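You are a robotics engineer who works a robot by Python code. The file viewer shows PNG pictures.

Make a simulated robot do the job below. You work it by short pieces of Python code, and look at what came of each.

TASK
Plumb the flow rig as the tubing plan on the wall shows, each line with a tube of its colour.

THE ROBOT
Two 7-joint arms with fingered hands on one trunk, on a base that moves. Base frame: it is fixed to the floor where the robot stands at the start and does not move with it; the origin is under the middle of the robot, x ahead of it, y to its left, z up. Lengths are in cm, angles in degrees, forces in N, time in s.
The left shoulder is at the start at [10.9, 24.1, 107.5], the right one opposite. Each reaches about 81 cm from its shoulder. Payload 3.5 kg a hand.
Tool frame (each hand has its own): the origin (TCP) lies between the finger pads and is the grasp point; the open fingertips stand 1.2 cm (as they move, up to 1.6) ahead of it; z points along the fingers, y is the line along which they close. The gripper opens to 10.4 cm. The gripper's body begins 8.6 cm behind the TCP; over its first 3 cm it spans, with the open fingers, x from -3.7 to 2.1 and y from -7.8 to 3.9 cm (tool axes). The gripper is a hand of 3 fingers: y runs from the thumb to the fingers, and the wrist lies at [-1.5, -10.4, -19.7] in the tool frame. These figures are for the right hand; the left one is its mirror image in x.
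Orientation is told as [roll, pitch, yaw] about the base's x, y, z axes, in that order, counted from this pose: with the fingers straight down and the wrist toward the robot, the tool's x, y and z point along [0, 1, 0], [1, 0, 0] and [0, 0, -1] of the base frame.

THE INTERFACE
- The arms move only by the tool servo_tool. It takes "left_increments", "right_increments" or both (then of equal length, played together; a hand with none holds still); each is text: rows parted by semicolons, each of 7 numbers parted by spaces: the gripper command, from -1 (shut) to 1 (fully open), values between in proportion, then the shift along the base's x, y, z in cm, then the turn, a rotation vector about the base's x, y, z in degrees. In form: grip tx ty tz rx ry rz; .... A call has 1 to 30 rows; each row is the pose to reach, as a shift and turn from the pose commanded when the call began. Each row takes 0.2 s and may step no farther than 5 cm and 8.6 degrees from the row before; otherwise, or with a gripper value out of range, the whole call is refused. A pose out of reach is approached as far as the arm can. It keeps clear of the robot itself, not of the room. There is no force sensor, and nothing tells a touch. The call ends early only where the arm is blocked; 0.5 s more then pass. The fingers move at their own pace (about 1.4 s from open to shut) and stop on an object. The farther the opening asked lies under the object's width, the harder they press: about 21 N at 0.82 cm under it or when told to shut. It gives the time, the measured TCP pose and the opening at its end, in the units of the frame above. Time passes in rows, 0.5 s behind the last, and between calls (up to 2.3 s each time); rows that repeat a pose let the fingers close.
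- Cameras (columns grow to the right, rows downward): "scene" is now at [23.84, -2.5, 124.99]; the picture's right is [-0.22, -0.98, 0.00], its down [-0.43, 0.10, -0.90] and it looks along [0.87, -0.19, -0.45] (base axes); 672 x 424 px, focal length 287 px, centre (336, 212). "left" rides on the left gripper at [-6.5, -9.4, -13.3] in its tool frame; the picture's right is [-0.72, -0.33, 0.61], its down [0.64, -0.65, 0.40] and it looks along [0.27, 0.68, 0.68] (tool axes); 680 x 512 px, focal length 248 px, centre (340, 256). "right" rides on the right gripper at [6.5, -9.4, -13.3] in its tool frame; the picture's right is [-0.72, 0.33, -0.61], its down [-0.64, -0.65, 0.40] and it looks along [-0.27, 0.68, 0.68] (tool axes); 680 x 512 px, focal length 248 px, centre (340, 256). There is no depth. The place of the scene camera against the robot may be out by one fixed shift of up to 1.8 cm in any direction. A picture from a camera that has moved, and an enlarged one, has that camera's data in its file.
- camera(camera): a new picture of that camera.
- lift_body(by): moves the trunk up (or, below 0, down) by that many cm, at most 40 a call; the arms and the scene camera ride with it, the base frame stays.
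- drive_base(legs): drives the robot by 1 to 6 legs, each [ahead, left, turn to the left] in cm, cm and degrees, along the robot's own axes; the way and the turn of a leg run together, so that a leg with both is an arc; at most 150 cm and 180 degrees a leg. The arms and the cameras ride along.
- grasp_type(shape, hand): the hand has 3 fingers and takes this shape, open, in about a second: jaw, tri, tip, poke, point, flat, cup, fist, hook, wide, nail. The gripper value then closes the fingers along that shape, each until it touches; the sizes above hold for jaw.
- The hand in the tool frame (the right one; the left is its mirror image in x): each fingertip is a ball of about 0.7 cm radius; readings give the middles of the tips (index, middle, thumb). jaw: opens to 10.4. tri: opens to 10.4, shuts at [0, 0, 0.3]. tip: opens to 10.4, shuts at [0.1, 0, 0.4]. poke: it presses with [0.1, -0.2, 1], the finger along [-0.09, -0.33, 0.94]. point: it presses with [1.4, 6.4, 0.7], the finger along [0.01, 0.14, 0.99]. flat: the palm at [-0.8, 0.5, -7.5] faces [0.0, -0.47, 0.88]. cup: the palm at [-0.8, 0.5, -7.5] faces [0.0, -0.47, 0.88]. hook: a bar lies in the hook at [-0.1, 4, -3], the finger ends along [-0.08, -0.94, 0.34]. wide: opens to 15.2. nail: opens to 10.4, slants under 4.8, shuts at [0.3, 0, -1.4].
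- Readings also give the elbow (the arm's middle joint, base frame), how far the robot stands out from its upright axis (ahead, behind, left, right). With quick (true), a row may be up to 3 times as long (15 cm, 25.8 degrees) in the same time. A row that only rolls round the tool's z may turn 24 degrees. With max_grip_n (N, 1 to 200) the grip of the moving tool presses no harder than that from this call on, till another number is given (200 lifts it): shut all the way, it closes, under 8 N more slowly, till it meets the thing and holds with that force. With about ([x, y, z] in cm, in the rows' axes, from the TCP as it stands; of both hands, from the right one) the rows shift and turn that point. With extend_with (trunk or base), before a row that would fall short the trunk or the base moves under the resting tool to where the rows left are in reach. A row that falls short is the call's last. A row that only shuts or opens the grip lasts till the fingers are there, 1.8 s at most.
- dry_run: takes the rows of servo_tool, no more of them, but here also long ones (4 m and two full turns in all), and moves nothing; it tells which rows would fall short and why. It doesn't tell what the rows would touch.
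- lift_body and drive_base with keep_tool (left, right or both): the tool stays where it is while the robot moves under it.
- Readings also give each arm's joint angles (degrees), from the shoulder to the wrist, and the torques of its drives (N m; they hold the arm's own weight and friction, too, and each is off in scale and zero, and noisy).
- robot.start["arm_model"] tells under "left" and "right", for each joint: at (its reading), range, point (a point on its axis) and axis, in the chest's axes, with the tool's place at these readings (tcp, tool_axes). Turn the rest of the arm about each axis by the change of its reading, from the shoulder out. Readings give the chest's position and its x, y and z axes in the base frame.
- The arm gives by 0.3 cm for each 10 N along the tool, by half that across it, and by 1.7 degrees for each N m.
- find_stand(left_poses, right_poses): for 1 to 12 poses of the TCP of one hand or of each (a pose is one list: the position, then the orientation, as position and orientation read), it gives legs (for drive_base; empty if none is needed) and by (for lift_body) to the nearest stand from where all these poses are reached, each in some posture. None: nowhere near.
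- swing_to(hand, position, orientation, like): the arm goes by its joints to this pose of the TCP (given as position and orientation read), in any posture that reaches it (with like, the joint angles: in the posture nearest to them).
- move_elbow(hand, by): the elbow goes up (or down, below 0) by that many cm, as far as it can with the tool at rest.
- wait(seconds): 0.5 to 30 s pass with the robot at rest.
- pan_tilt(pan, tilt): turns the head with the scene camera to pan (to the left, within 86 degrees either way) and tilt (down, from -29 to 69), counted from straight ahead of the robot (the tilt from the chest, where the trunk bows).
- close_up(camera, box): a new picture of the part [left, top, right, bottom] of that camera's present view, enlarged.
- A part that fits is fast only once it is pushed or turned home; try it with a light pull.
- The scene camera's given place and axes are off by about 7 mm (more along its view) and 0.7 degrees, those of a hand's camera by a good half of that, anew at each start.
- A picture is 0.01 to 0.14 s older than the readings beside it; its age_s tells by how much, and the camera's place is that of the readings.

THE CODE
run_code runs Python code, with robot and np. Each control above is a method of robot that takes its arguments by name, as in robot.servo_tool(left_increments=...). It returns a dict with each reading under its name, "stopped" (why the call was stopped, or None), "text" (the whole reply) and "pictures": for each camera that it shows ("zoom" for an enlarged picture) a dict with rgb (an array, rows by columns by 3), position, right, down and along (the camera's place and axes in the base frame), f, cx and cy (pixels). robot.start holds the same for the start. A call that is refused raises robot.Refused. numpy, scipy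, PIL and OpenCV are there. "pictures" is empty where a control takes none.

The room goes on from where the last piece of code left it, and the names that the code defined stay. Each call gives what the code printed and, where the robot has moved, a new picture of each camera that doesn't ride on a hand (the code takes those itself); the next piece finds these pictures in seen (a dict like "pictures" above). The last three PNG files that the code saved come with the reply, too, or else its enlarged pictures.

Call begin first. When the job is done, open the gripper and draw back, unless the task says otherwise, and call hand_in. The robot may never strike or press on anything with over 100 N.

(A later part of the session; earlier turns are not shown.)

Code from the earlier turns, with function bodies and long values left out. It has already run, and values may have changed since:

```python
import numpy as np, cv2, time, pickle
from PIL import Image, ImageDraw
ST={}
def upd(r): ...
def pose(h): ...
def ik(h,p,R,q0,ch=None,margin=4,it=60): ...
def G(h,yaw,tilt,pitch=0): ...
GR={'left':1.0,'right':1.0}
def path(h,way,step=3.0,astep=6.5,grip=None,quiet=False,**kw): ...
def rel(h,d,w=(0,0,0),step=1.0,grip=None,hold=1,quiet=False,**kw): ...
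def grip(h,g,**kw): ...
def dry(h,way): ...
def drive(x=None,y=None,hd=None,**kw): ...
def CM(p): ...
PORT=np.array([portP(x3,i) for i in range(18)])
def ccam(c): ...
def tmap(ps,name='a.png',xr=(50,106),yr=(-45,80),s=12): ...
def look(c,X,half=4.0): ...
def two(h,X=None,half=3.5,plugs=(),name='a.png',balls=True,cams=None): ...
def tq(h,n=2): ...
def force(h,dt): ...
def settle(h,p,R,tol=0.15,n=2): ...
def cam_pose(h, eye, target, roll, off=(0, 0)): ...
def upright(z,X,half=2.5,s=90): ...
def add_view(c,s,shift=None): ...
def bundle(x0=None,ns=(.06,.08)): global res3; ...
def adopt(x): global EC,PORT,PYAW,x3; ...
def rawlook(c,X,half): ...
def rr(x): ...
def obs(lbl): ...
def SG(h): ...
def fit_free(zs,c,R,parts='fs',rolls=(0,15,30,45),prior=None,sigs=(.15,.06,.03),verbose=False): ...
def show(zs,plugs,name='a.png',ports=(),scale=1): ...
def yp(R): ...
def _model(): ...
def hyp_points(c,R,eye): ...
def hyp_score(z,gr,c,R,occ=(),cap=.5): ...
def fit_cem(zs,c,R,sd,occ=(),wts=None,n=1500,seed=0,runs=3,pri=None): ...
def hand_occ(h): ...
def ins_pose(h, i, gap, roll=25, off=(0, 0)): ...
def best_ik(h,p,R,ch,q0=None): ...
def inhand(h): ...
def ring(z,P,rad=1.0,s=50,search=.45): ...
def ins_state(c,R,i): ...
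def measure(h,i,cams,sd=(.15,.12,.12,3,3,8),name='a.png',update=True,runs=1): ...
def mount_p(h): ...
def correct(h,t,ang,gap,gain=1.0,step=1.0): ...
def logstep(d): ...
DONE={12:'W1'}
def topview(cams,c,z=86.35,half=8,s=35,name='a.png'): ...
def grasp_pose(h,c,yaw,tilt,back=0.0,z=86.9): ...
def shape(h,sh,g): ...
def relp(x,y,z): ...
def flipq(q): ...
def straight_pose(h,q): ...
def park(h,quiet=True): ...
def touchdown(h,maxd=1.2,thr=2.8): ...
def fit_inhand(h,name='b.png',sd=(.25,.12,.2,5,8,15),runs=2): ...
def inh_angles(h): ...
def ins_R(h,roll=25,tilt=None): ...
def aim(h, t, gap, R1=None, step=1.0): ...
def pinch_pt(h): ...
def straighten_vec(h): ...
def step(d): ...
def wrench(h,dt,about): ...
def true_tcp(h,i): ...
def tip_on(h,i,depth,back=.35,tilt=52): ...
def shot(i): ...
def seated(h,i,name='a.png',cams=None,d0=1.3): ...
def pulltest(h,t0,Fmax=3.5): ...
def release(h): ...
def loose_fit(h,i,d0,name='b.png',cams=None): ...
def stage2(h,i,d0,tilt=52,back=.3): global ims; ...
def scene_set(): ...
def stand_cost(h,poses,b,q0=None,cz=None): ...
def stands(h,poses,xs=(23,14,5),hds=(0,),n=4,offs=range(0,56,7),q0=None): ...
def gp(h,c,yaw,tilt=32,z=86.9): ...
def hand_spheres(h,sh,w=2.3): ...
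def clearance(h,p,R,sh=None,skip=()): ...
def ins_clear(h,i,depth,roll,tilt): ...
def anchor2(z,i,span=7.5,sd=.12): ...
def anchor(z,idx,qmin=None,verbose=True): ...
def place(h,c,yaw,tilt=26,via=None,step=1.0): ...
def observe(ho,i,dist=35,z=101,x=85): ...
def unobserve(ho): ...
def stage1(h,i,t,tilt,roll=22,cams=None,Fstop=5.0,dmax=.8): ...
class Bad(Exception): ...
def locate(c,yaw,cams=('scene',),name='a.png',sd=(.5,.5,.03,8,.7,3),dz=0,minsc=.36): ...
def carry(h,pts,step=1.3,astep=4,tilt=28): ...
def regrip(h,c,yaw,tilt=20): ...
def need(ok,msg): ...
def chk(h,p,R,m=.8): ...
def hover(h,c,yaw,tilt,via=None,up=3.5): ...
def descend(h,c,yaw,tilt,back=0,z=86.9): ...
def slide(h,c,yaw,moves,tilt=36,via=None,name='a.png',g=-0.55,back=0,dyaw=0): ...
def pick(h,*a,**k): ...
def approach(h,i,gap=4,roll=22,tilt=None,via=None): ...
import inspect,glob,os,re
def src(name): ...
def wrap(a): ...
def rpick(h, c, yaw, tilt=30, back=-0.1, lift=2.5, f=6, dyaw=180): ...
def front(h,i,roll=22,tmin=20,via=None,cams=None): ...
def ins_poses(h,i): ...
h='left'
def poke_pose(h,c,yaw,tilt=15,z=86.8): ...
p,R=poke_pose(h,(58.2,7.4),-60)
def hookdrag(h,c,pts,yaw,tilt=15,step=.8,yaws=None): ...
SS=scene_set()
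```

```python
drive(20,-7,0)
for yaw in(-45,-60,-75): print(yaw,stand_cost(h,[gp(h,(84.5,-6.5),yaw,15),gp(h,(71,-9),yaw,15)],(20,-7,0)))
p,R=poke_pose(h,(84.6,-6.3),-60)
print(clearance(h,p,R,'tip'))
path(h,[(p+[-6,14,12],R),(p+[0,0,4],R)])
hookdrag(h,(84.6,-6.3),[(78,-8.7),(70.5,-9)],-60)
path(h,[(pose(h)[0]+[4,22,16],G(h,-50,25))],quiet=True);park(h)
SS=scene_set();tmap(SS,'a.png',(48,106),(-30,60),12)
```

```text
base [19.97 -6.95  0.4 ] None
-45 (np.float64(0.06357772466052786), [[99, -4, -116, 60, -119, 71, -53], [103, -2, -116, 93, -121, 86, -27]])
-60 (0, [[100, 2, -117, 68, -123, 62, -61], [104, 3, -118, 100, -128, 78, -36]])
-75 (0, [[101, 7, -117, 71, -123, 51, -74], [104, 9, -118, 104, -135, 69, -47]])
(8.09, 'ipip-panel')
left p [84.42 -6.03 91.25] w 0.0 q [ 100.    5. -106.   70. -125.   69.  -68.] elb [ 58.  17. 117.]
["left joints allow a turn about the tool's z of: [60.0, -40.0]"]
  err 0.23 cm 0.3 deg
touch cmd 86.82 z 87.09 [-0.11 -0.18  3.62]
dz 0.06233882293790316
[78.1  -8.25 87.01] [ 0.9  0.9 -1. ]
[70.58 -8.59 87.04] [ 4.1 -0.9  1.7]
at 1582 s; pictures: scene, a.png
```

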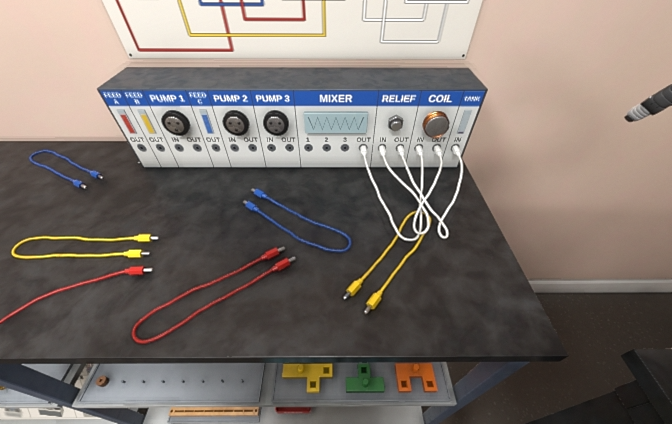

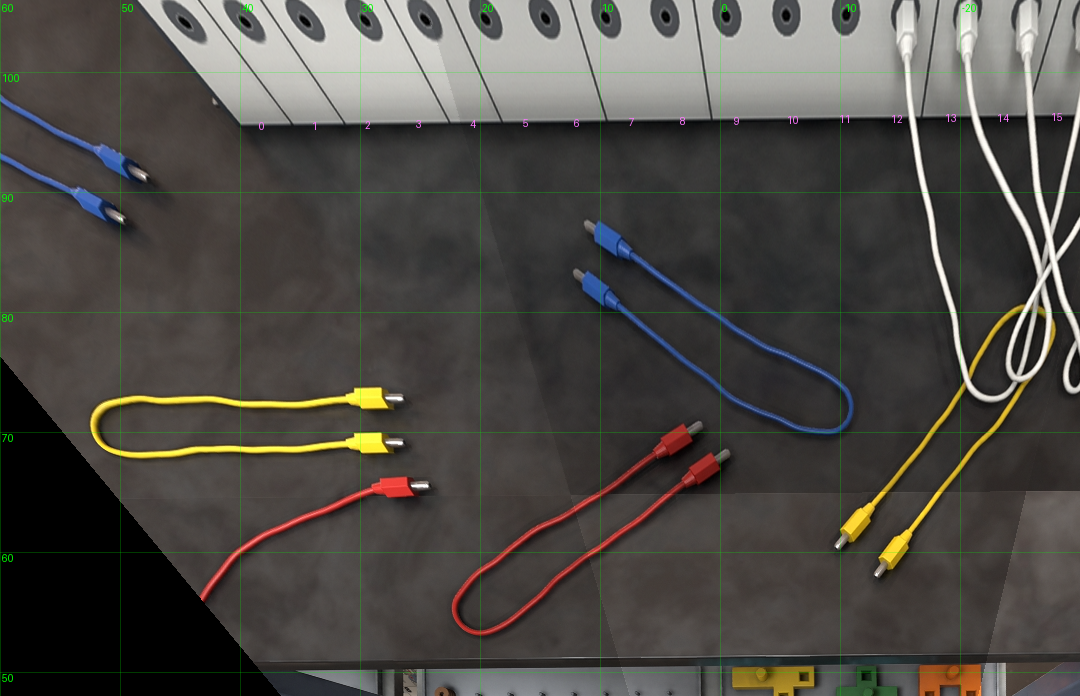

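```python
h='right'
b=stands(h,[gp(h,(86.2,9.4),54,36),gp(h,(87.5,-.5),18,36)],xs=(23,20),offs=range(-7,35,7),n=3)
sv=ST['left_shape'];ST['left_shape']='nail'
for c,y in(((87.5,-.5),18),((87.5,-.5),28),((86,1),30),((82,10.4),52)): print(c,y,clearance('left',*grasp_pose('left',c,y,30)))
ST['left_shape']=sv
```

```text
0.05 (20, 4, 0) [[96, 0, -117, 68, -140, 55, -33], [93, -2, -114, 60, -134, 79, -18]]
0.05 (23, 4, 0) [[97, 2, -118, 77, -143, 60, -27], [94, 1, -114, 71, -135, 84, -12]]
0.10 (20, 11, 0) [[97, 12, -117, 79, -145, 54, -32], [94, 11, -114, 73, -138, 79, -16]]
(87.5, -0.5) 18 (3.69, 'cam-mixer')
(87.5, -0.5) 28 (1.98, 'cam-mixer')
(86, 1) 30 (3.13, 'cam-mixer')
(82, 10.4) 52 (3.15, 'cam-pump')
at 1582 s; pictures: none, as the robot has not moved
```

```python
drive(21,4,0)
slide(h,(86.2,9.4),54,[((87.5,4),36),((87.5,-1.5),12)],via=[(np.array([76,-12,106.]),G(h,45,34))])
path(h,[(pose(h)[0]+[-5,-4,9],G(h,25,32))],quiet=True);park(h)
SS=scene_set();tmap(SS,'b.png',(48,106),(-30,60),12)
```

```text
base [21.5   3.94  0.1 ] None
plug [85.92  9.14 86.73] yaw,pitch [55.35  0.28] score 0.55
touch cmd 87.13 z 87.24 [0.64 0.2  5.93]
dz 0.18 widths [0.78, 0.74, 0.85]
at 1612 s; pictures: scene, a.png, b.png
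```

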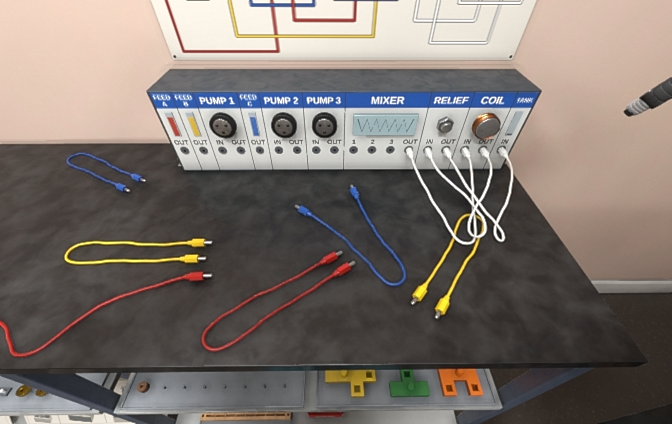

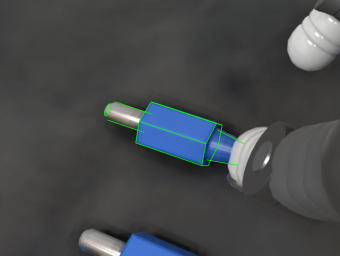

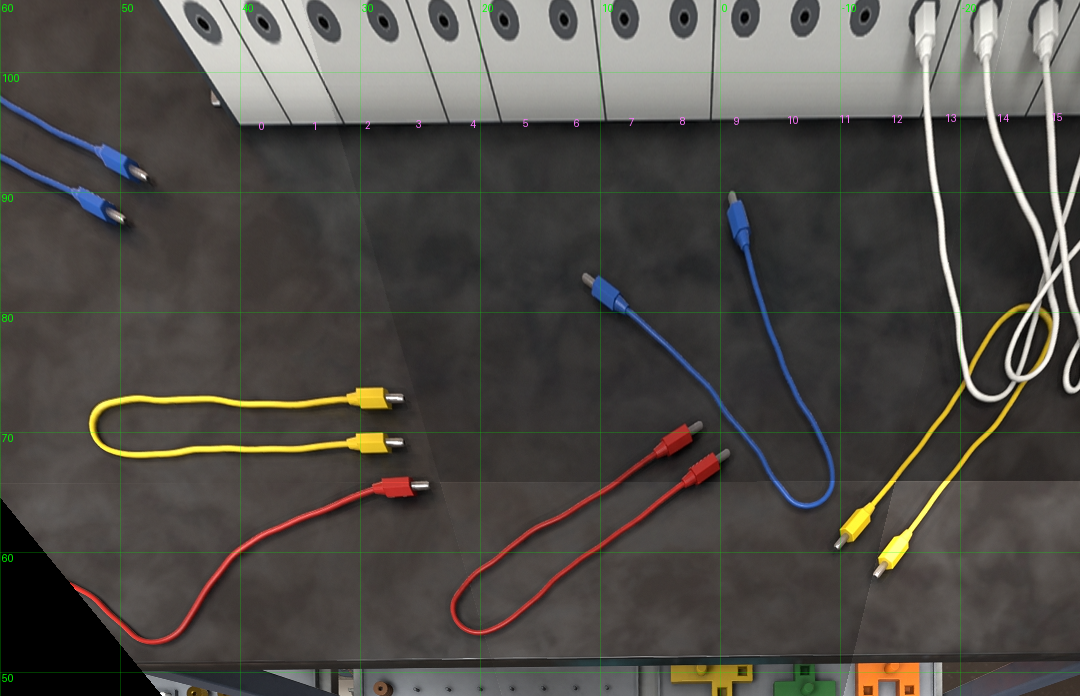

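```python
h='left'
P=[gp(h,(84,-2.5),15,30,z=91),gp(h,(87.7,-1.5),15,30)]+ins_poses(h,11)
for b in((23,-8,-15),(20,-8,-20),(18,-8,-25),(15,-8,-30)): 
    cst,Q=stand_cost(h,P,b);print(b,'%.2f'%cst,[q[5] for q in Q],[q[3] for q in Q])
drive(17.5,-7.5,-24)
print(pose('left')[0],pose('right')[0],ST['right_elbow'])
shape(h,'nail',-.55)
via=[(np.array([82,8,104.]),G(h,-15,30))]
P,R=grasp_pose(h,(87.7,-1.5),15,30)
print(dry(h,via+[(P+[-4,-1,3.5],R),(P,R)])[:300])
```

```text
(23, -8, -15) 0.41 [108, 101, 100, 85, 82, 103, 90] [75, 61, 58, 64, 41, 73, 46]
(20, -8, -20) 0.32 [106, 99, 99, 84, 80, 101, 88] [74, 60, 57, 62, 38, 73, 45]
(18, -8, -25) 0.28 [106, 98, 98, 83, 80, 101, 88] [76, 62, 60, 64, 40, 76, 49]
(15, -8, -30) 0.20 [104, 96, 96, 82, 78, 99, 85] [75, 59, 59, 62, 35, 75, 47]
base [ 17.08  -7.49 -24.1 ] None
[ 77.76  11.1  115.88] [ 46.4  -60.16 116.06] [-6.76, -62.96, 122.43]
every row is in reach
left fingertips at the last pose, as now bent (base frame): [[84.0, -23.8, 86.9], [81.3, -26.0, 89.1], [83.8, -27.6, 86.9]]
at 1618 s; pictures: scene
```

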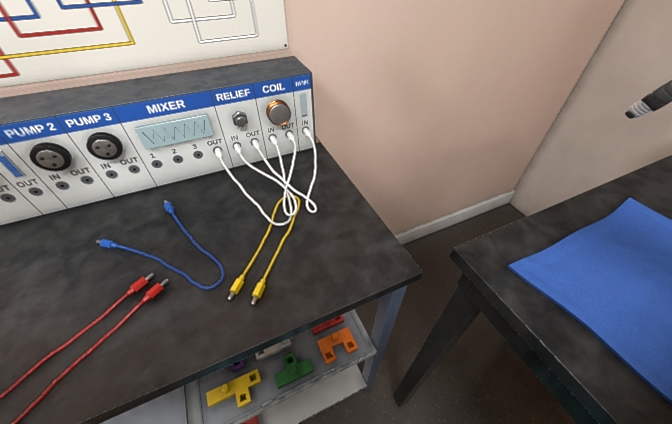

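```python
pick(h,(87.7,-1.5),15,via=via)
grip(h,-1,max_grip_n=14,quiet=True);print(ST['left_joint angles'])
def obs_way(ho,i,dist=35,z=101,x=85):
    s=-SG(ho);eye=np.array([x,PORT[i,1]+s*dist,z]);pO,RO=cam_pose(ho,eye,PORT[i]+[0,0,3],150*s,(30*s,0))
    return [(np.array([70,pO[1]+s*16,114.]),G(ho,-85*s,50)),(pO+[-8,s*6,6],RO),(pO,RO)]
w=obs_way('right',11,37);print([x[0] for x in w],clearance('right',*w[-1]));print(dry('right',w)[:500])
```

```text
plug [87.43 -1.62 86.73] yaw,pitch [15.59  0.24] score 0.55
touch cmd 85.21 z 85.46 [ 0.83 -0.07  6.42]
dz 0.05 widths [1.08, 1.07, 1.07]
inhand [-0.37 -0.14 -1.25] tilt 25.8 side -1.7 scores [np.float64(0.57), np.float64(0.57)] w 1.07
[98.8, 17.5, -120.1, 54.1, -105.8, 97.7, -1.8]
[array([ 70.  , -46.34, 114.  ]), array([ 76.57, -36.34, 111.72]), array([ 84.57, -30.34, 105.72])] (9.09, 'ttip-coil')
right hand would fall short: row 2, 3 (row 2: the arm is stretched; short by 7.2 cm and 108.0 degrees; no clear posture reaches the last pose from here; it does with the base 10.0 cm ahead and 0.0 to the left and the trunk moved by -15.0; with extend_with the robot looks for a place from which the rows are in reach)
right fingertips at the last pose, as now bent (base frame): [[72.3, -50.6, 105.3], [69.0, -55.2, 106.2], [74.2, -53.7, 106.5]]
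at 1638 s; pictures: scene, a.png, b.png
```

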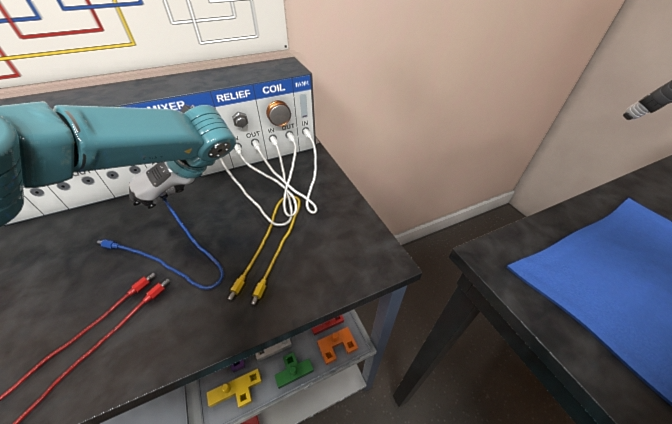

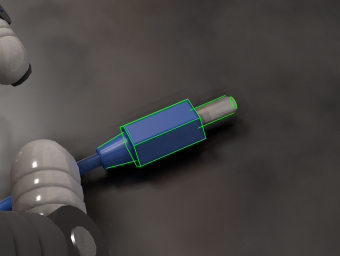

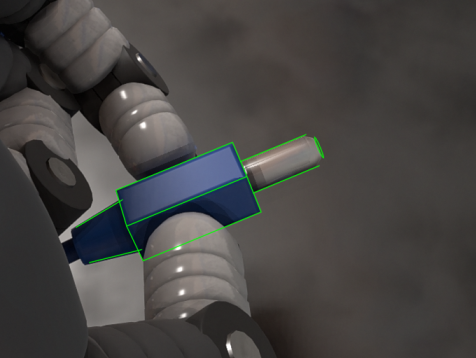

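```python
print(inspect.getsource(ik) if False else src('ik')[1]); print(src('margin')[1]); print(src('chest_at')[1]); print(src('fk')[1]);print(src('anchor')[1])
```

```text
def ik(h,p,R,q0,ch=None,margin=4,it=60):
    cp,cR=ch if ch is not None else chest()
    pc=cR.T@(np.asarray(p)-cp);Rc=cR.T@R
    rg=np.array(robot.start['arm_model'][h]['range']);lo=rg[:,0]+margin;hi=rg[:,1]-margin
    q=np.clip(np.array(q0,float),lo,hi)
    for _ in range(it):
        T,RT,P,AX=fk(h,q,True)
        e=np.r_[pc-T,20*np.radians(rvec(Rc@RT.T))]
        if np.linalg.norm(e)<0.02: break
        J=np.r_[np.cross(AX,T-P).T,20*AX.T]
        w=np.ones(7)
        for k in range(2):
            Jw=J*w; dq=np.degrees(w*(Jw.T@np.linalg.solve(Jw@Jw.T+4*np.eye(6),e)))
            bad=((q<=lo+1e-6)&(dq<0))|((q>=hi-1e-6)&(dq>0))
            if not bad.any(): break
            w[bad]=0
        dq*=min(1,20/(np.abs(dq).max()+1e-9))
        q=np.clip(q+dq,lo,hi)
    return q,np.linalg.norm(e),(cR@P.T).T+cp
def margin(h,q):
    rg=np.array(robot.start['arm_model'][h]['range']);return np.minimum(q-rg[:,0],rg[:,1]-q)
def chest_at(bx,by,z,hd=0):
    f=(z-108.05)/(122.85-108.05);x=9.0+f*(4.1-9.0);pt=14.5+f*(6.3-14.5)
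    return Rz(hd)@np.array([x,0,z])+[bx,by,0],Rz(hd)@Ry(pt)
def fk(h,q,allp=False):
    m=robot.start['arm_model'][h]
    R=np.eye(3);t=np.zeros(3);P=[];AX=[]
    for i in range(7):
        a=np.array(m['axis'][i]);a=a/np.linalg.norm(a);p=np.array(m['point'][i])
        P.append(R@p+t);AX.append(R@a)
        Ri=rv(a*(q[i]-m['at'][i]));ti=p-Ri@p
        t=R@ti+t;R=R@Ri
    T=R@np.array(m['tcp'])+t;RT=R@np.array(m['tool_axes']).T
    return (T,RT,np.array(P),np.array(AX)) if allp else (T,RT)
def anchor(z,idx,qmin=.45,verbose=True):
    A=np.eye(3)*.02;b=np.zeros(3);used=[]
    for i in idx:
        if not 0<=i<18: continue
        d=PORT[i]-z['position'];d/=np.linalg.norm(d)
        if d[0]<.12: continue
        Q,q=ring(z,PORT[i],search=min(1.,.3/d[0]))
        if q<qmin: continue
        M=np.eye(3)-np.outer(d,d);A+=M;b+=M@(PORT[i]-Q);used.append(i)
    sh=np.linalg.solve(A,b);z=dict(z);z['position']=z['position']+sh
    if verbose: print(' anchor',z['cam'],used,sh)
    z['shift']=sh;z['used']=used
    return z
at 1638 s; pictures: none, as the robot has not moved
```

```python
def find_obs(ho,i,n=500,seed=0,hw='left'):
    rng=np.random.default_rng(seed);s=-SG(ho);q0=np.array(ST[ho+'_joint angles']);out=[]
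    pw,Rw=ins_poses(hw,i)[2];pw2,Rw2=ins_poses(hw,i)[0]
    other=[(p_+R_@c,r) for p_,R_ in((pw,Rw),(pw2,Rw2)) for n_,c,r in hand_spheres(hw,'nail')]
    OC=np.array([o[0] for o in other]);OR=np.array([o[1] for o in other]);HS=hand_spheres(ho,ST[ho+'_shape'] if ST[ho+'_shape'] in('tip','nail') else 'tip')
    for k in range(n):
        az=rng.uniform(35,75);d=rng.uniform(26,42);z=rng.uniform(93,108)
        eye=np.array([PORT[i,0]-d*np.cos(np.radians(az)),PORT[i,1]+s*d*np.sin(np.radians(az)),z])
        roll=rng.uniform(-180,180);off=(rng.uniform(5,40)*s,rng.uniform(-25,15))
        p,R=cam_pose(ho,eye,PORT[i]-[2,0,0],roll,off)
        C=np.array([p+R@c for n_,c,r in HS]);rr=np.array([r for n_,c,r in HS])
        low=np.where(C[:,0]>68,95.,91.)
        if (C[:,2]-rr<low).any(): continue
        sep=(np.linalg.norm(C[:,None]-OC[None],axis=2)-rr[:,None]-OR[None]).min()
        if sep<6 or clearance(ho,p,R)[0]<4: continue
        # own hand must not hide the target
        u=PORT[i]-[2,0,0]-eye;u/=np.linalg.norm(u);C2=np.r_[C[1:4],C[6:],[p+R@np.array([0,-4,-4.5])]];r2=np.r_[rr[1:4],rr[6:],2.];v=C2-eye;t=v@u
        ang=np.degrees(np.arctan2(np.linalg.norm(v-np.outer(t,u),axis=1)-r2,t)).min()
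        if ang<12: continue
        q,e,P=ik(ho,p,R,q0,margin=8,it=30)
        if e>.1 or P[3][2]<104: continue
        el=np.degrees(np.arctan2(z-92,d))
        cost=abs(az-70)/20+max(0,el-8)/12+d/40+np.abs(q-q0).max()/150+max(0,35-q[3])/15
        out.append((cost,p,R,q,(round(az),round(d),round(z),round(roll),np.round(off),round(sep))))
    out.sort(key=lambda o:o[0])
    for o in out[:5]: print('%.2f'%o[0],o[1].round(1),o[3].round(),o[4])
    return out
OB=find_obs('right',11,n=5000);print(len(OB),ST['right_joint angles'])
```

```text
3.19 [ 83.4 -37.5 100.8] [  74.   19.  -73.   59. -155.  -14. -154.] (42, 41, 98, -63, array([-40., -18.]), 9)
3.24 [ 83.8 -34.  102. ] [  81.   10.  -86.   36. -156.  -43. -144.] (44, 40, 97, -59, array([-38.,  -2.]), 7)
3.67 [ 83.5 -32.1  99.8] [  72.   14.  -73.   55. -152.  -16. -134.] (37, 38, 100, -24, array([-38.,   6.]), 7)
3.72 [ 85.4 -36.3 101.2] [  83.    7.  -90.   28. -156.  -40. -131.] (46, 41, 99, -51, array([-40.,  -7.]), 10)
3.73 [ 85.5 -36.1 102.9] [  92.   16.  -95.   56. -152.   -5. -138.] (42, 39, 103, -61, array([-37., -20.]), 7)
16 [125.2, 75.4, -86.4, 126.2, -112.3, 97.1, -65.6]
at 1638 s; pictures: none, as the robot has not moved
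```

```python
carry(h,[((87,-5,91.5),5)])
approach(h,11,roll=22,tilt=max(20,inh_angles(h)[0]))
t,ang=measure(h,11,(h,),sd=(.2,.15,.2,6,8,12),runs=2);print(inh_angles(h),ins_clear(h,11,.7,22,22))
z=look('scene',PORT[11]-[3,0,0],7);Image.fromarray(z['rgb']).save('b.png')
```

```text
carry True w 0.88
q [100.4, 19.9, -110.4, 54.2, -103.1, 80.6, -13.0] w 0.88
tip [-3.95 -0.09  0.05] ang [1.21 0.79] score 0.56 inhand [-0.41 -0.13 -1.24] moved [ 0.05  0.01  0.01  1.02  1.34 -0.55]
(np.float64(24.361077154542468), np.float64(-0.772387785261379)) (0.36, 'tdip-plug12')
at 1642 s; pictures: scene, a.png, b.png
```

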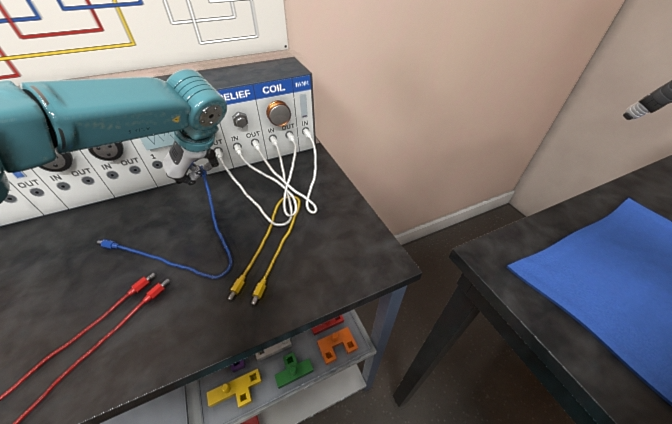

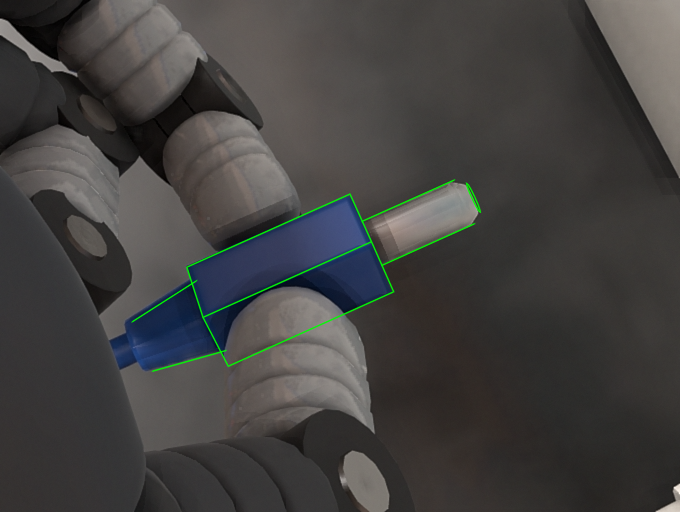

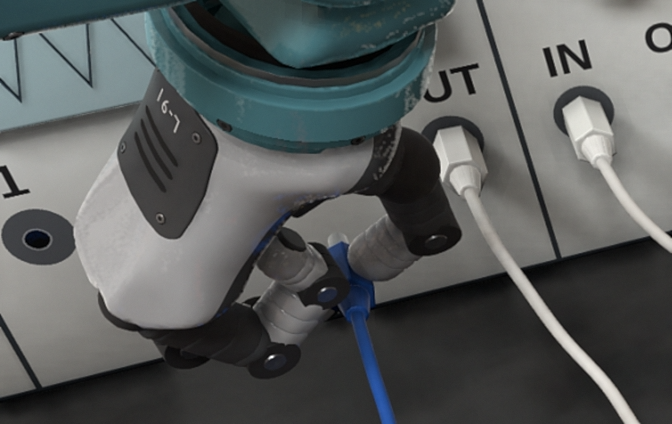

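```python
aim(h,t,1.6,ins_R(h,25,24))
t,ang=measure(h,11,('scene',h),sd=(.15,.12,.15,4,5,8),runs=2);print(inh_angles(h),ins_clear(h,11,.7,25,24))
```

```text
tip [-1.66  0.14 -0.14] ang [-0.7 -0.7] score 0.41 inhand [-0.36 -0.08 -1.18] moved [-0.02  0.05 -0.08 -0.63 -0.81  4.8 ]
(np.float64(25.20511118637378), np.float64(-1.3549020351982206)) (0.57, 'tdip-plug12')
at 1643 s; pictures: scene, a.png
```

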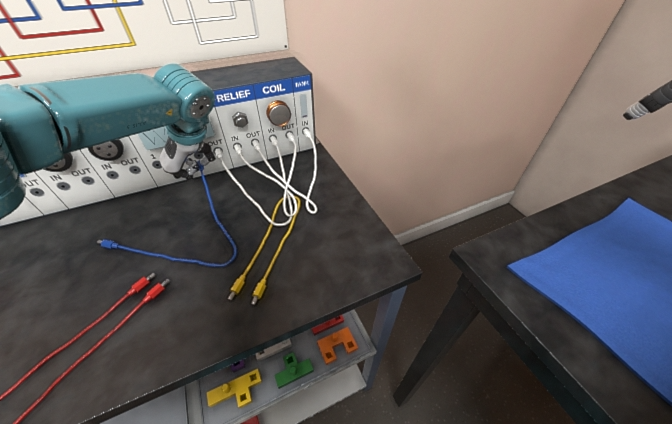

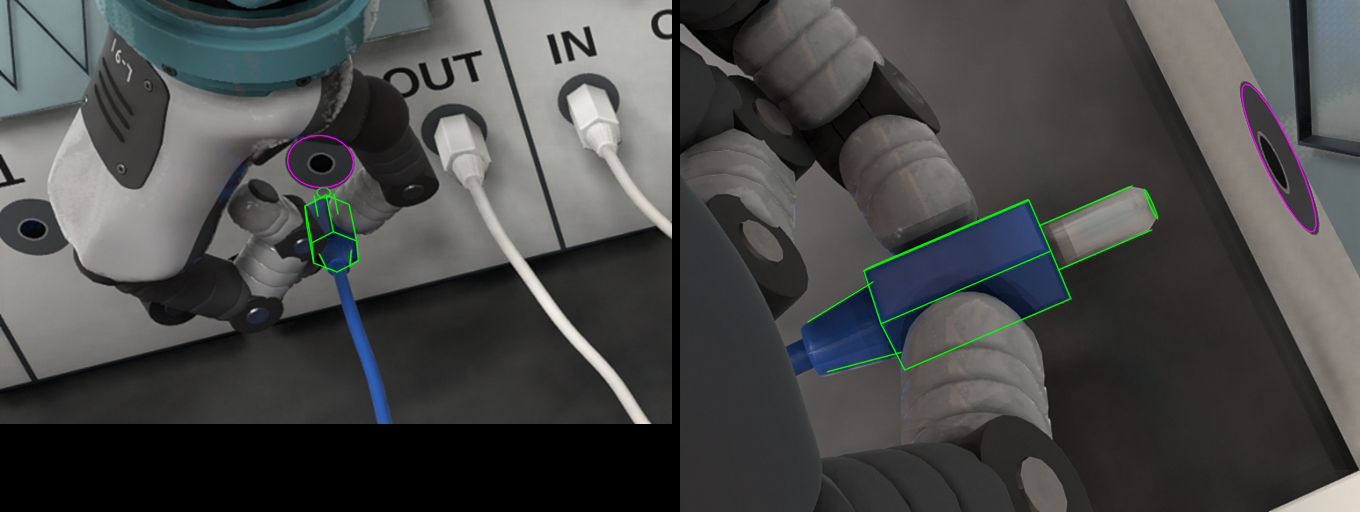

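```python
d=stage1(h,11,t,24,roll=25,cams=('scene',h));print(d)
```

```text
tip [-1.6   0.05  0.03] ang [-0.38 -1.12] score 0.40 inhand [-0.32 -0.1  -1.17] moved [-0.03 -0.03 -0.02  0.25  0.29 -5.75]
tip [-0.51 -0.25 -0.05] ang [-3.39 -1.24] score 0.29 inhand [-0.37 -0.   -1.21] moved [ 0.03  0.1   0.05 -2.73 -1.27  3.21]
rim dz 0 0.05:[-0.9  0.1 -0.1] 0.20:[-4.  -1.  -0.3]
tip [-0.25  0.31 -0.16] ang [4.55 0.56] score 0.26 inhand [-0.35 -0.08 -1.  ] moved [ 0.08 -0.09 -0.19  6.91  4.32 -3.07]
rim dz 0.15 0.05:[0.1 0.2 0.2] 0.20:[-0.4  0.3  0. ] 0.33:[-3.4 -1.   0.1]
tip [-0.73  0.28  0.36] ang [7.88 7.27] score 0.35 inhand [-0.29 -0.06 -0.98] moved [-0.06  0.02 -0.04  0.53  7.48 -6.97]
0.05:[-0.   0.1  0.2] 0.20:[0.  0.2 0.4] 0.33:[-1.7  0.9 -0.8] 0.38:[-2.6 -2.5 -2.4] 0.43:[-3.2 -3.4 -3.2] 0.60:[-4.6 -2.1 -2.4] 0.77:[-4.4 -2.2 -1.2] 0.94:[-6.7 -0.4 -2.1]
 no anchor left
tip [ 0.74 -0.01 -0.25] ang [ 3.02 -0.18] score 0.23 inhand [-0.15 -0.03 -0.97] moved [-0.06  0.04 -0.05  2.94  1.2   0.05]
(np.float64(22.63303508495676), np.float64(1.615657284747984)) 0.67
0.7432928743158901
at 1665 s; pictures: scene, b.png, a.png
```

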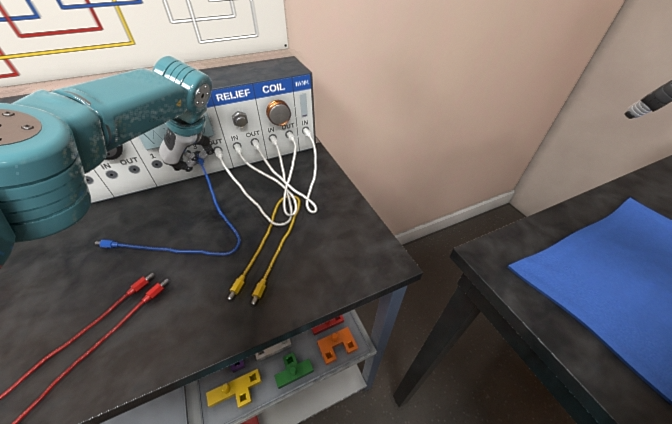

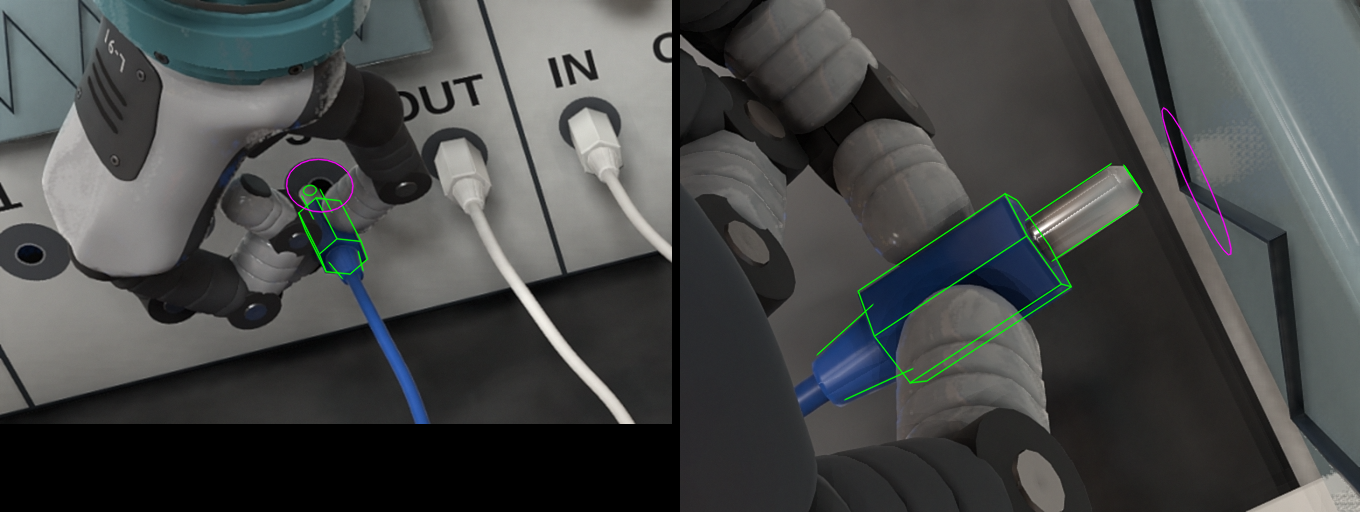

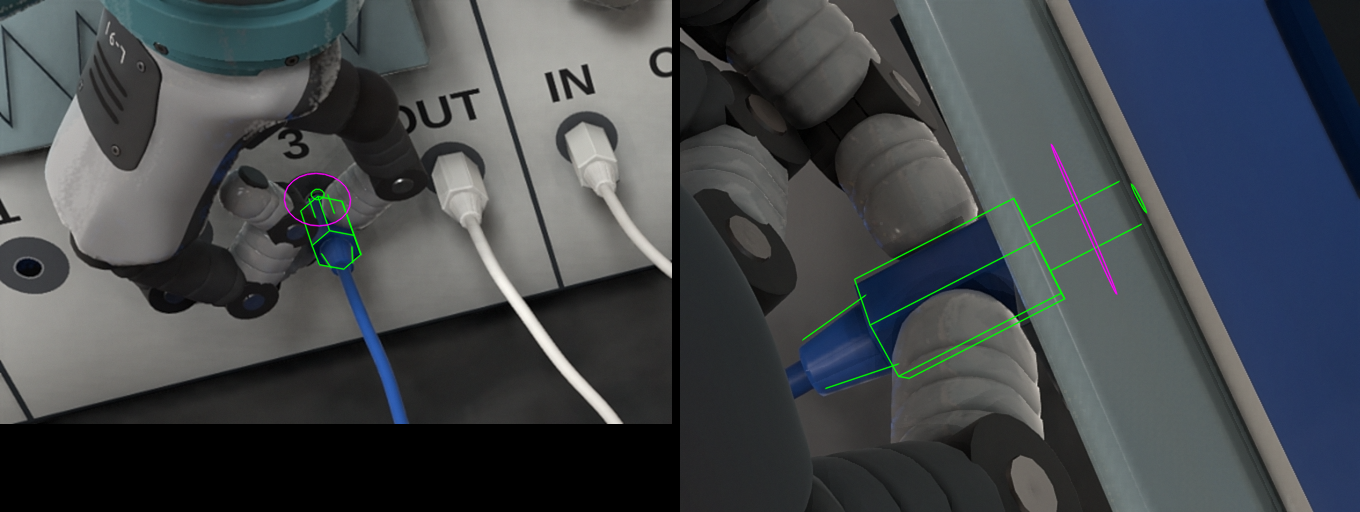

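```python
release(h); ok=stage2(h,11,.7)
print(ok)
if ok: DONE[11]='B1'
print(DONE)
```

```text
loose: depth 0.63 [0.03 0.01] [3.62 1.88] score 0.41
off [-0.05 -0.07 -0.03] [751, 0.283]
[-1.3  1.9 -1.2] w0.64 0.80:[-3.6  1.3 -0.8] 0.97:[-6.   0.7 -1.1] 1.14:[-8.8  0.8 -1.1] 1.31:[-11.2   0.8  -1.8] 1.48:[-9.8  0.8 -0.6] 1.65:[-11.3  -0.3  -1.1] 1.82:[-14.3   1.1  -2.2] 1.99:[-16.8   0.7  -0.3] w 0.69
pull [np.float64(-3.9), np.float64(1.1), np.float64(5.0)] back 0.92
port 11 depth 1.32 [-0.03 -0.02] [0.27 0.85] score 0.36 [[783, 0.291]]
held True
True
{12: 'W1', 13: 'W2', 14: 'W3', 15: 'W1', 16: 'W2', 17: 'W3', 11: 'B1'}
at 1706 s; pictures: scene, b.png, c.png, a.png
```

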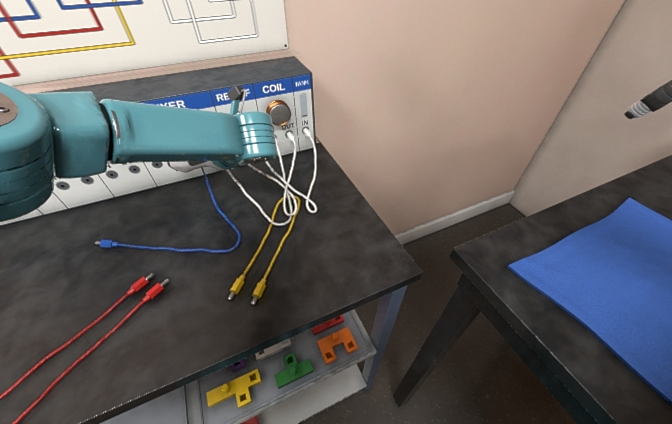

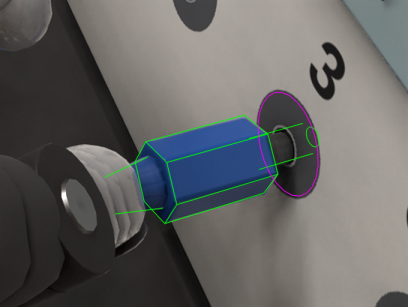

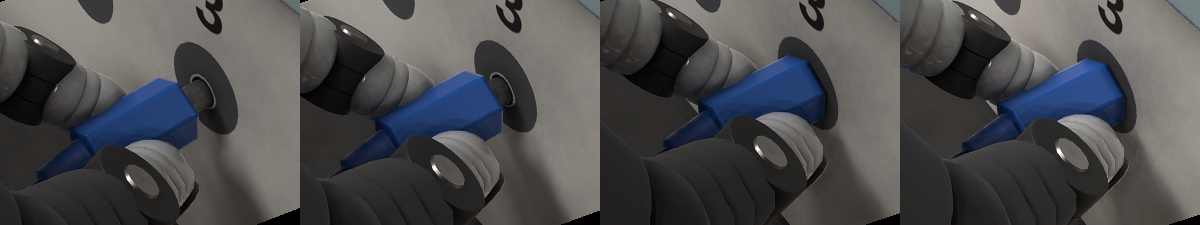

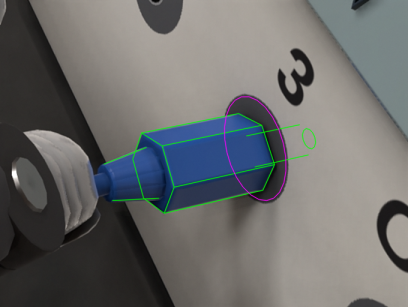

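```python
path(h,[(pose(h)[0]+[-4,5,7],G(h,-10,36))],quiet=True);park(h)
drive(hd=0);drive(4,-7,0)
print(stand_cost(h,[gp(h,(67,1.2),-55,36),gp(h,(57,-2),-82,36)],(4,-7,0)))
slide(h,(67,1.2),-55,[((62,-1.5),-70),((57,-2.3),-84)],via=[(np.array([62,14,104.]),G(h,-50,34))])
slide(h,(69.5,3.3),-57,[((65.5,0.5),-68),((61.3,-1.3),-78)],name='b.png')
path(h,[(pose(h)[0]+[2,24,14],G(h,-70,34))],quiet=True)
SS=scene_set();tmap(SS,'c.png',(48,106),(-30,60),12)
```

```text
base [17.03 -7.64  0.7 ] None
base [ 3.94 -6.83 -0.5 ] None
(np.float64(0.8464), [[99, 25, -119, 95, -152, 56, -29], [99, 36, -120, 112, -162, 43, -41]])
plug [67.04  1.3  86.73] yaw,pitch [-55.06   0.25] score 0.55
touch cmd 86.93 z 87.26 [0.63 0.44 5.56]
dz 0.20 widths [0.83, 0.83, 0.83]
plug [69.38  3.65 86.73] yaw,pitch [-57.07   0.02] score 0.56
touch cmd 87.05 z 87.27 [ 1.42 -0.56  3.27]
dz 0.21 widths [0.65, 0.72, 0.72]
at 1759 s; pictures: scene, a.png, b.png, c.png
```

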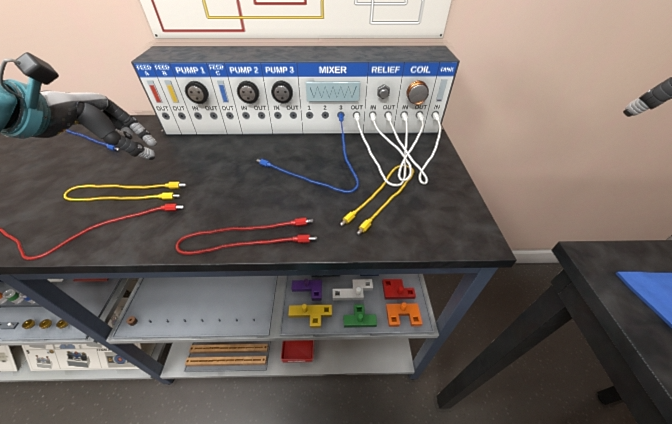

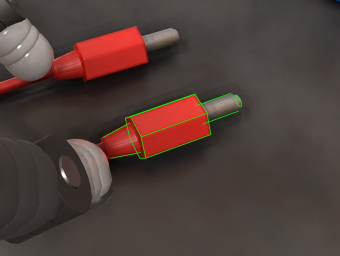

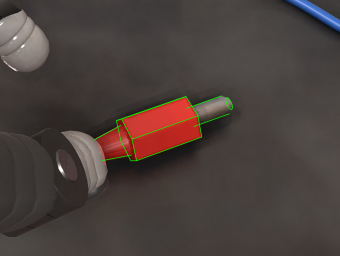

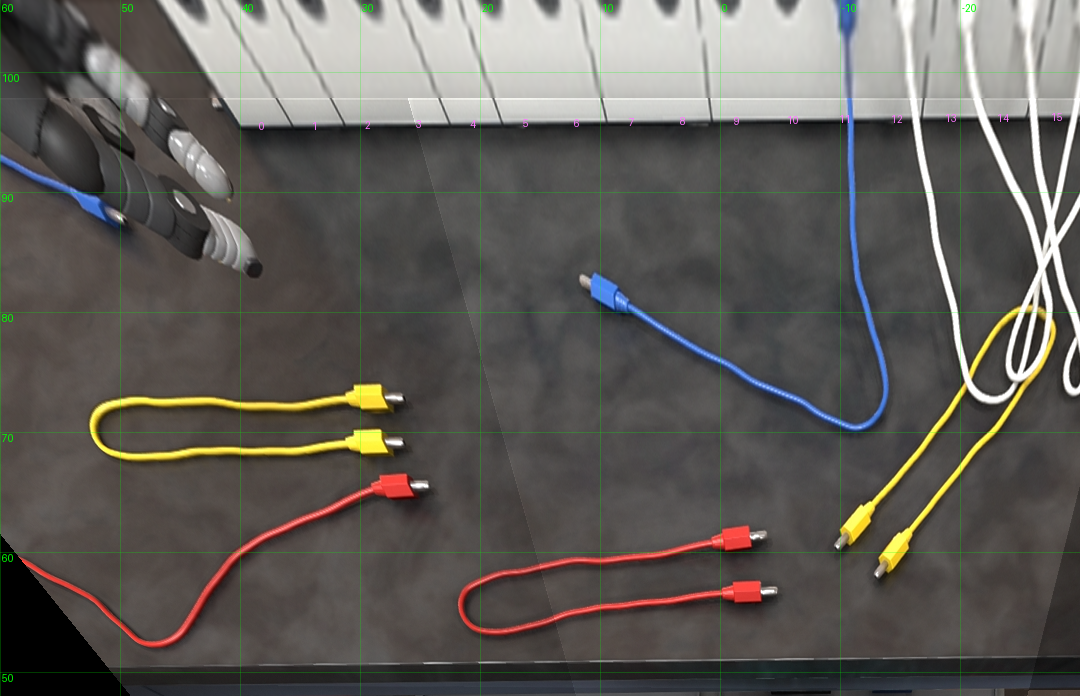

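```python
b=stands(h,[gp(h,(65.5,26.7),-85,36),gp(h,(72.7,29),-90,36),gp(h,(87,39),-38,36)],xs=(4,9,14),offs=range(-7,28,7),n=2)
drive(*b)
slide(h,(65.5,26.9),-85,[((61,25.3),-78)],via=[(np.array([64,32,98.]),G(h,-80,36))])
slide(h,(72.8,29),-90,[((80,31.5),-64),((87,38),-40)],name='b.png')
path(h,[(pose(h)[0]+[-6,6,14],G(h,-50,34))],quiet=True);park(h)
SS=scene_set();tmap(SS,'c.png',(48,106),(-20,80),11)
```

```text
0.46 (14, 39, 0) [[98, 6, -118, 97, -154, 50, -35], [100, 7, -122, 81, -146, 29, -47], [91, -7, -115, 41, -133, 55, -39]]
0.47 (9, 18, 0) [[98, 41, -118, 104, -155, 29, -54], [107, 30, -134, 81, -138, 4, -63], [93, 16, -116, 45, -129, 38, -53]]
base [13.55 38.27 -0.5 ] None
plug [65.59 26.8  86.73] yaw,pitch [-86.05   0.09] score 0.58
touch cmd 86.86 z 87.18 [ 1.93 -1.22  5.54]
dz 0.12 widths [1.0, 1.02]
plug [72.94 28.86 86.73] yaw,pitch [-88.89   0.06] score 0.63
touch cmd 87.00 z 87.16 [0.21 1.31 4.47]
dz 0.10 widths [0.88, 0.9, 0.93]
at 1814 s; pictures: scene, a.png, b.png, c.png
```

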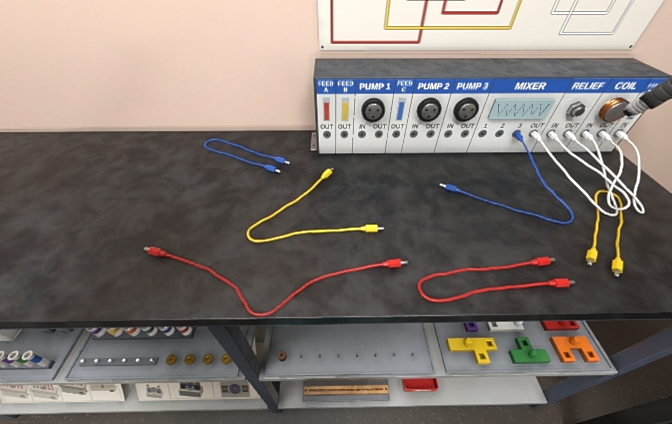

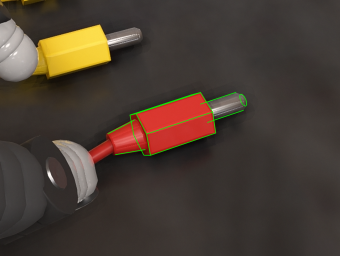

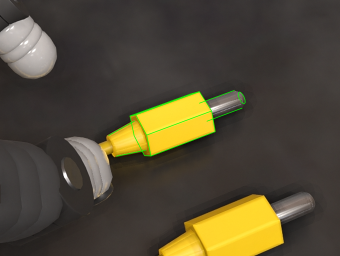

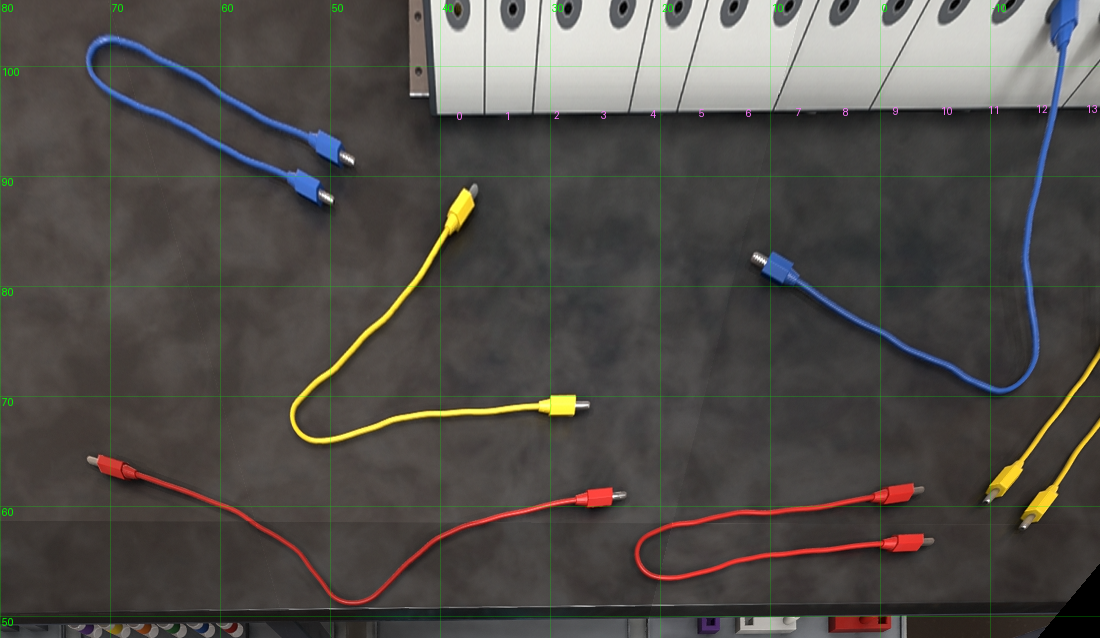

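```python
P=[gp(h,(69.1,29),-88,30),gp(h,(72,15),-75,z=91),gp(h,(75,3),-55,z=92),gp(h,(81,-4),-25,z=92)]
b=stands(h,P,xs=(4,9,14),offs=range(-21,21,5),n=3)
drive(*b)
pick(h,(69.1,29),-88,via=[(np.array([66,36,100.]),G(h,-70,30))])
grip(h,-1,max_grip_n=14,quiet=True);print(ST['left_joint angles'])
```

```text
0.29 (14, -3, 0) [[110, 67, -132, 95, -71, 13, -157], [109, 51, -123, 109, -143, 34, -62], [102, 25, -111, 101, -143, 66, -39], [95, -7, -105, 57, -133, 83, -31]]
0.78 (14, 2, 0) [[116, 59, -142, 101, -119, 7, -101], [98, 47, -108, 109, -144, 44, -65], [94, 18, -100, 95, -145, 73, -44], [90, -19, -96, 39, -141, 83, -39]]
0.94 (14, -8, 0) [[74, 73, -85, 88, -71, 28, -170], [82, 62, -88, 107, -131, 39, -92], [81, 36, -84, 105, -151, 73, -59], [82, 4, -82, 68, -156, 92, -42]]
base [14.61 -2.69  0.8 ] None
plug [69.28 28.9  86.73] yaw,pitch [-89.13  -0.1 ] score 0.60
touch cmd 85.29 z 85.45 [-0.75  0.19  4.26]
dz 0.04 widths [1.07, 1.09, 1.02]
inhand [-0.52 -0.12 -1.14] tilt 25.2 side -1.2 scores [np.float64(0.58), np.float64(0.58)] w 1.02
[89.1, 70.4, -99.8, 96.7, -86.4, 25.9, -149.0]
at 1837 s; pictures: scene, a.png, b.png
```

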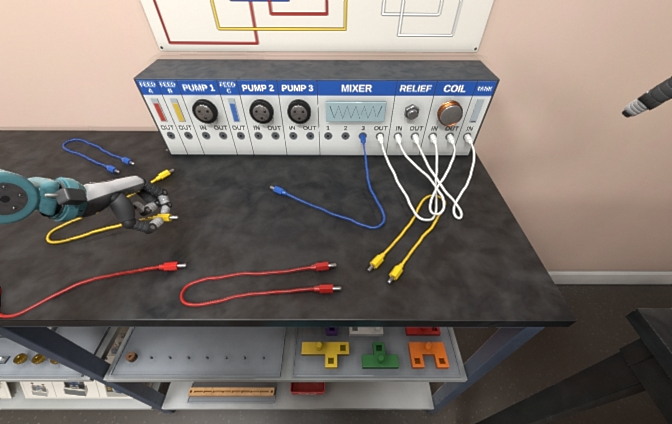

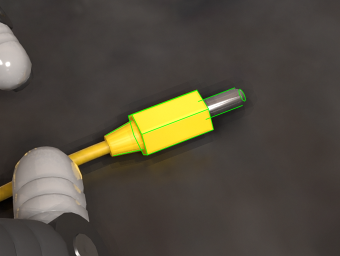

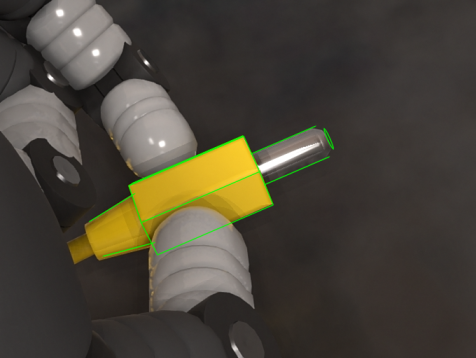

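```python
carry(h,[((71,20,90.5),-80),((73,10,91),-68)])
z=look('scene',[72,30,87],22);Image.fromarray(z['rgb']).save('a.png')
carry(h,[((76,1,91.5),-52)])
fit_inhand(h);print(ST['left_joint angles'])
z=look('left',[72,25,87],22);f=ccam('left');Image.fromarray(f['rgb']).save('c.png')
```

```text
carry True w 0.88
carry True w 0.88
inhand [-0.51 -0.15 -1.07] tilt 15.5 side 3.8 scores [np.float64(0.5), np.float64(0.5)] w 0.88
[84.3, 16.9, -91.2, 89.0, -149.2, 78.4, -53.0]
at 1843 s; pictures: scene, a.png, b.png, c.png
```

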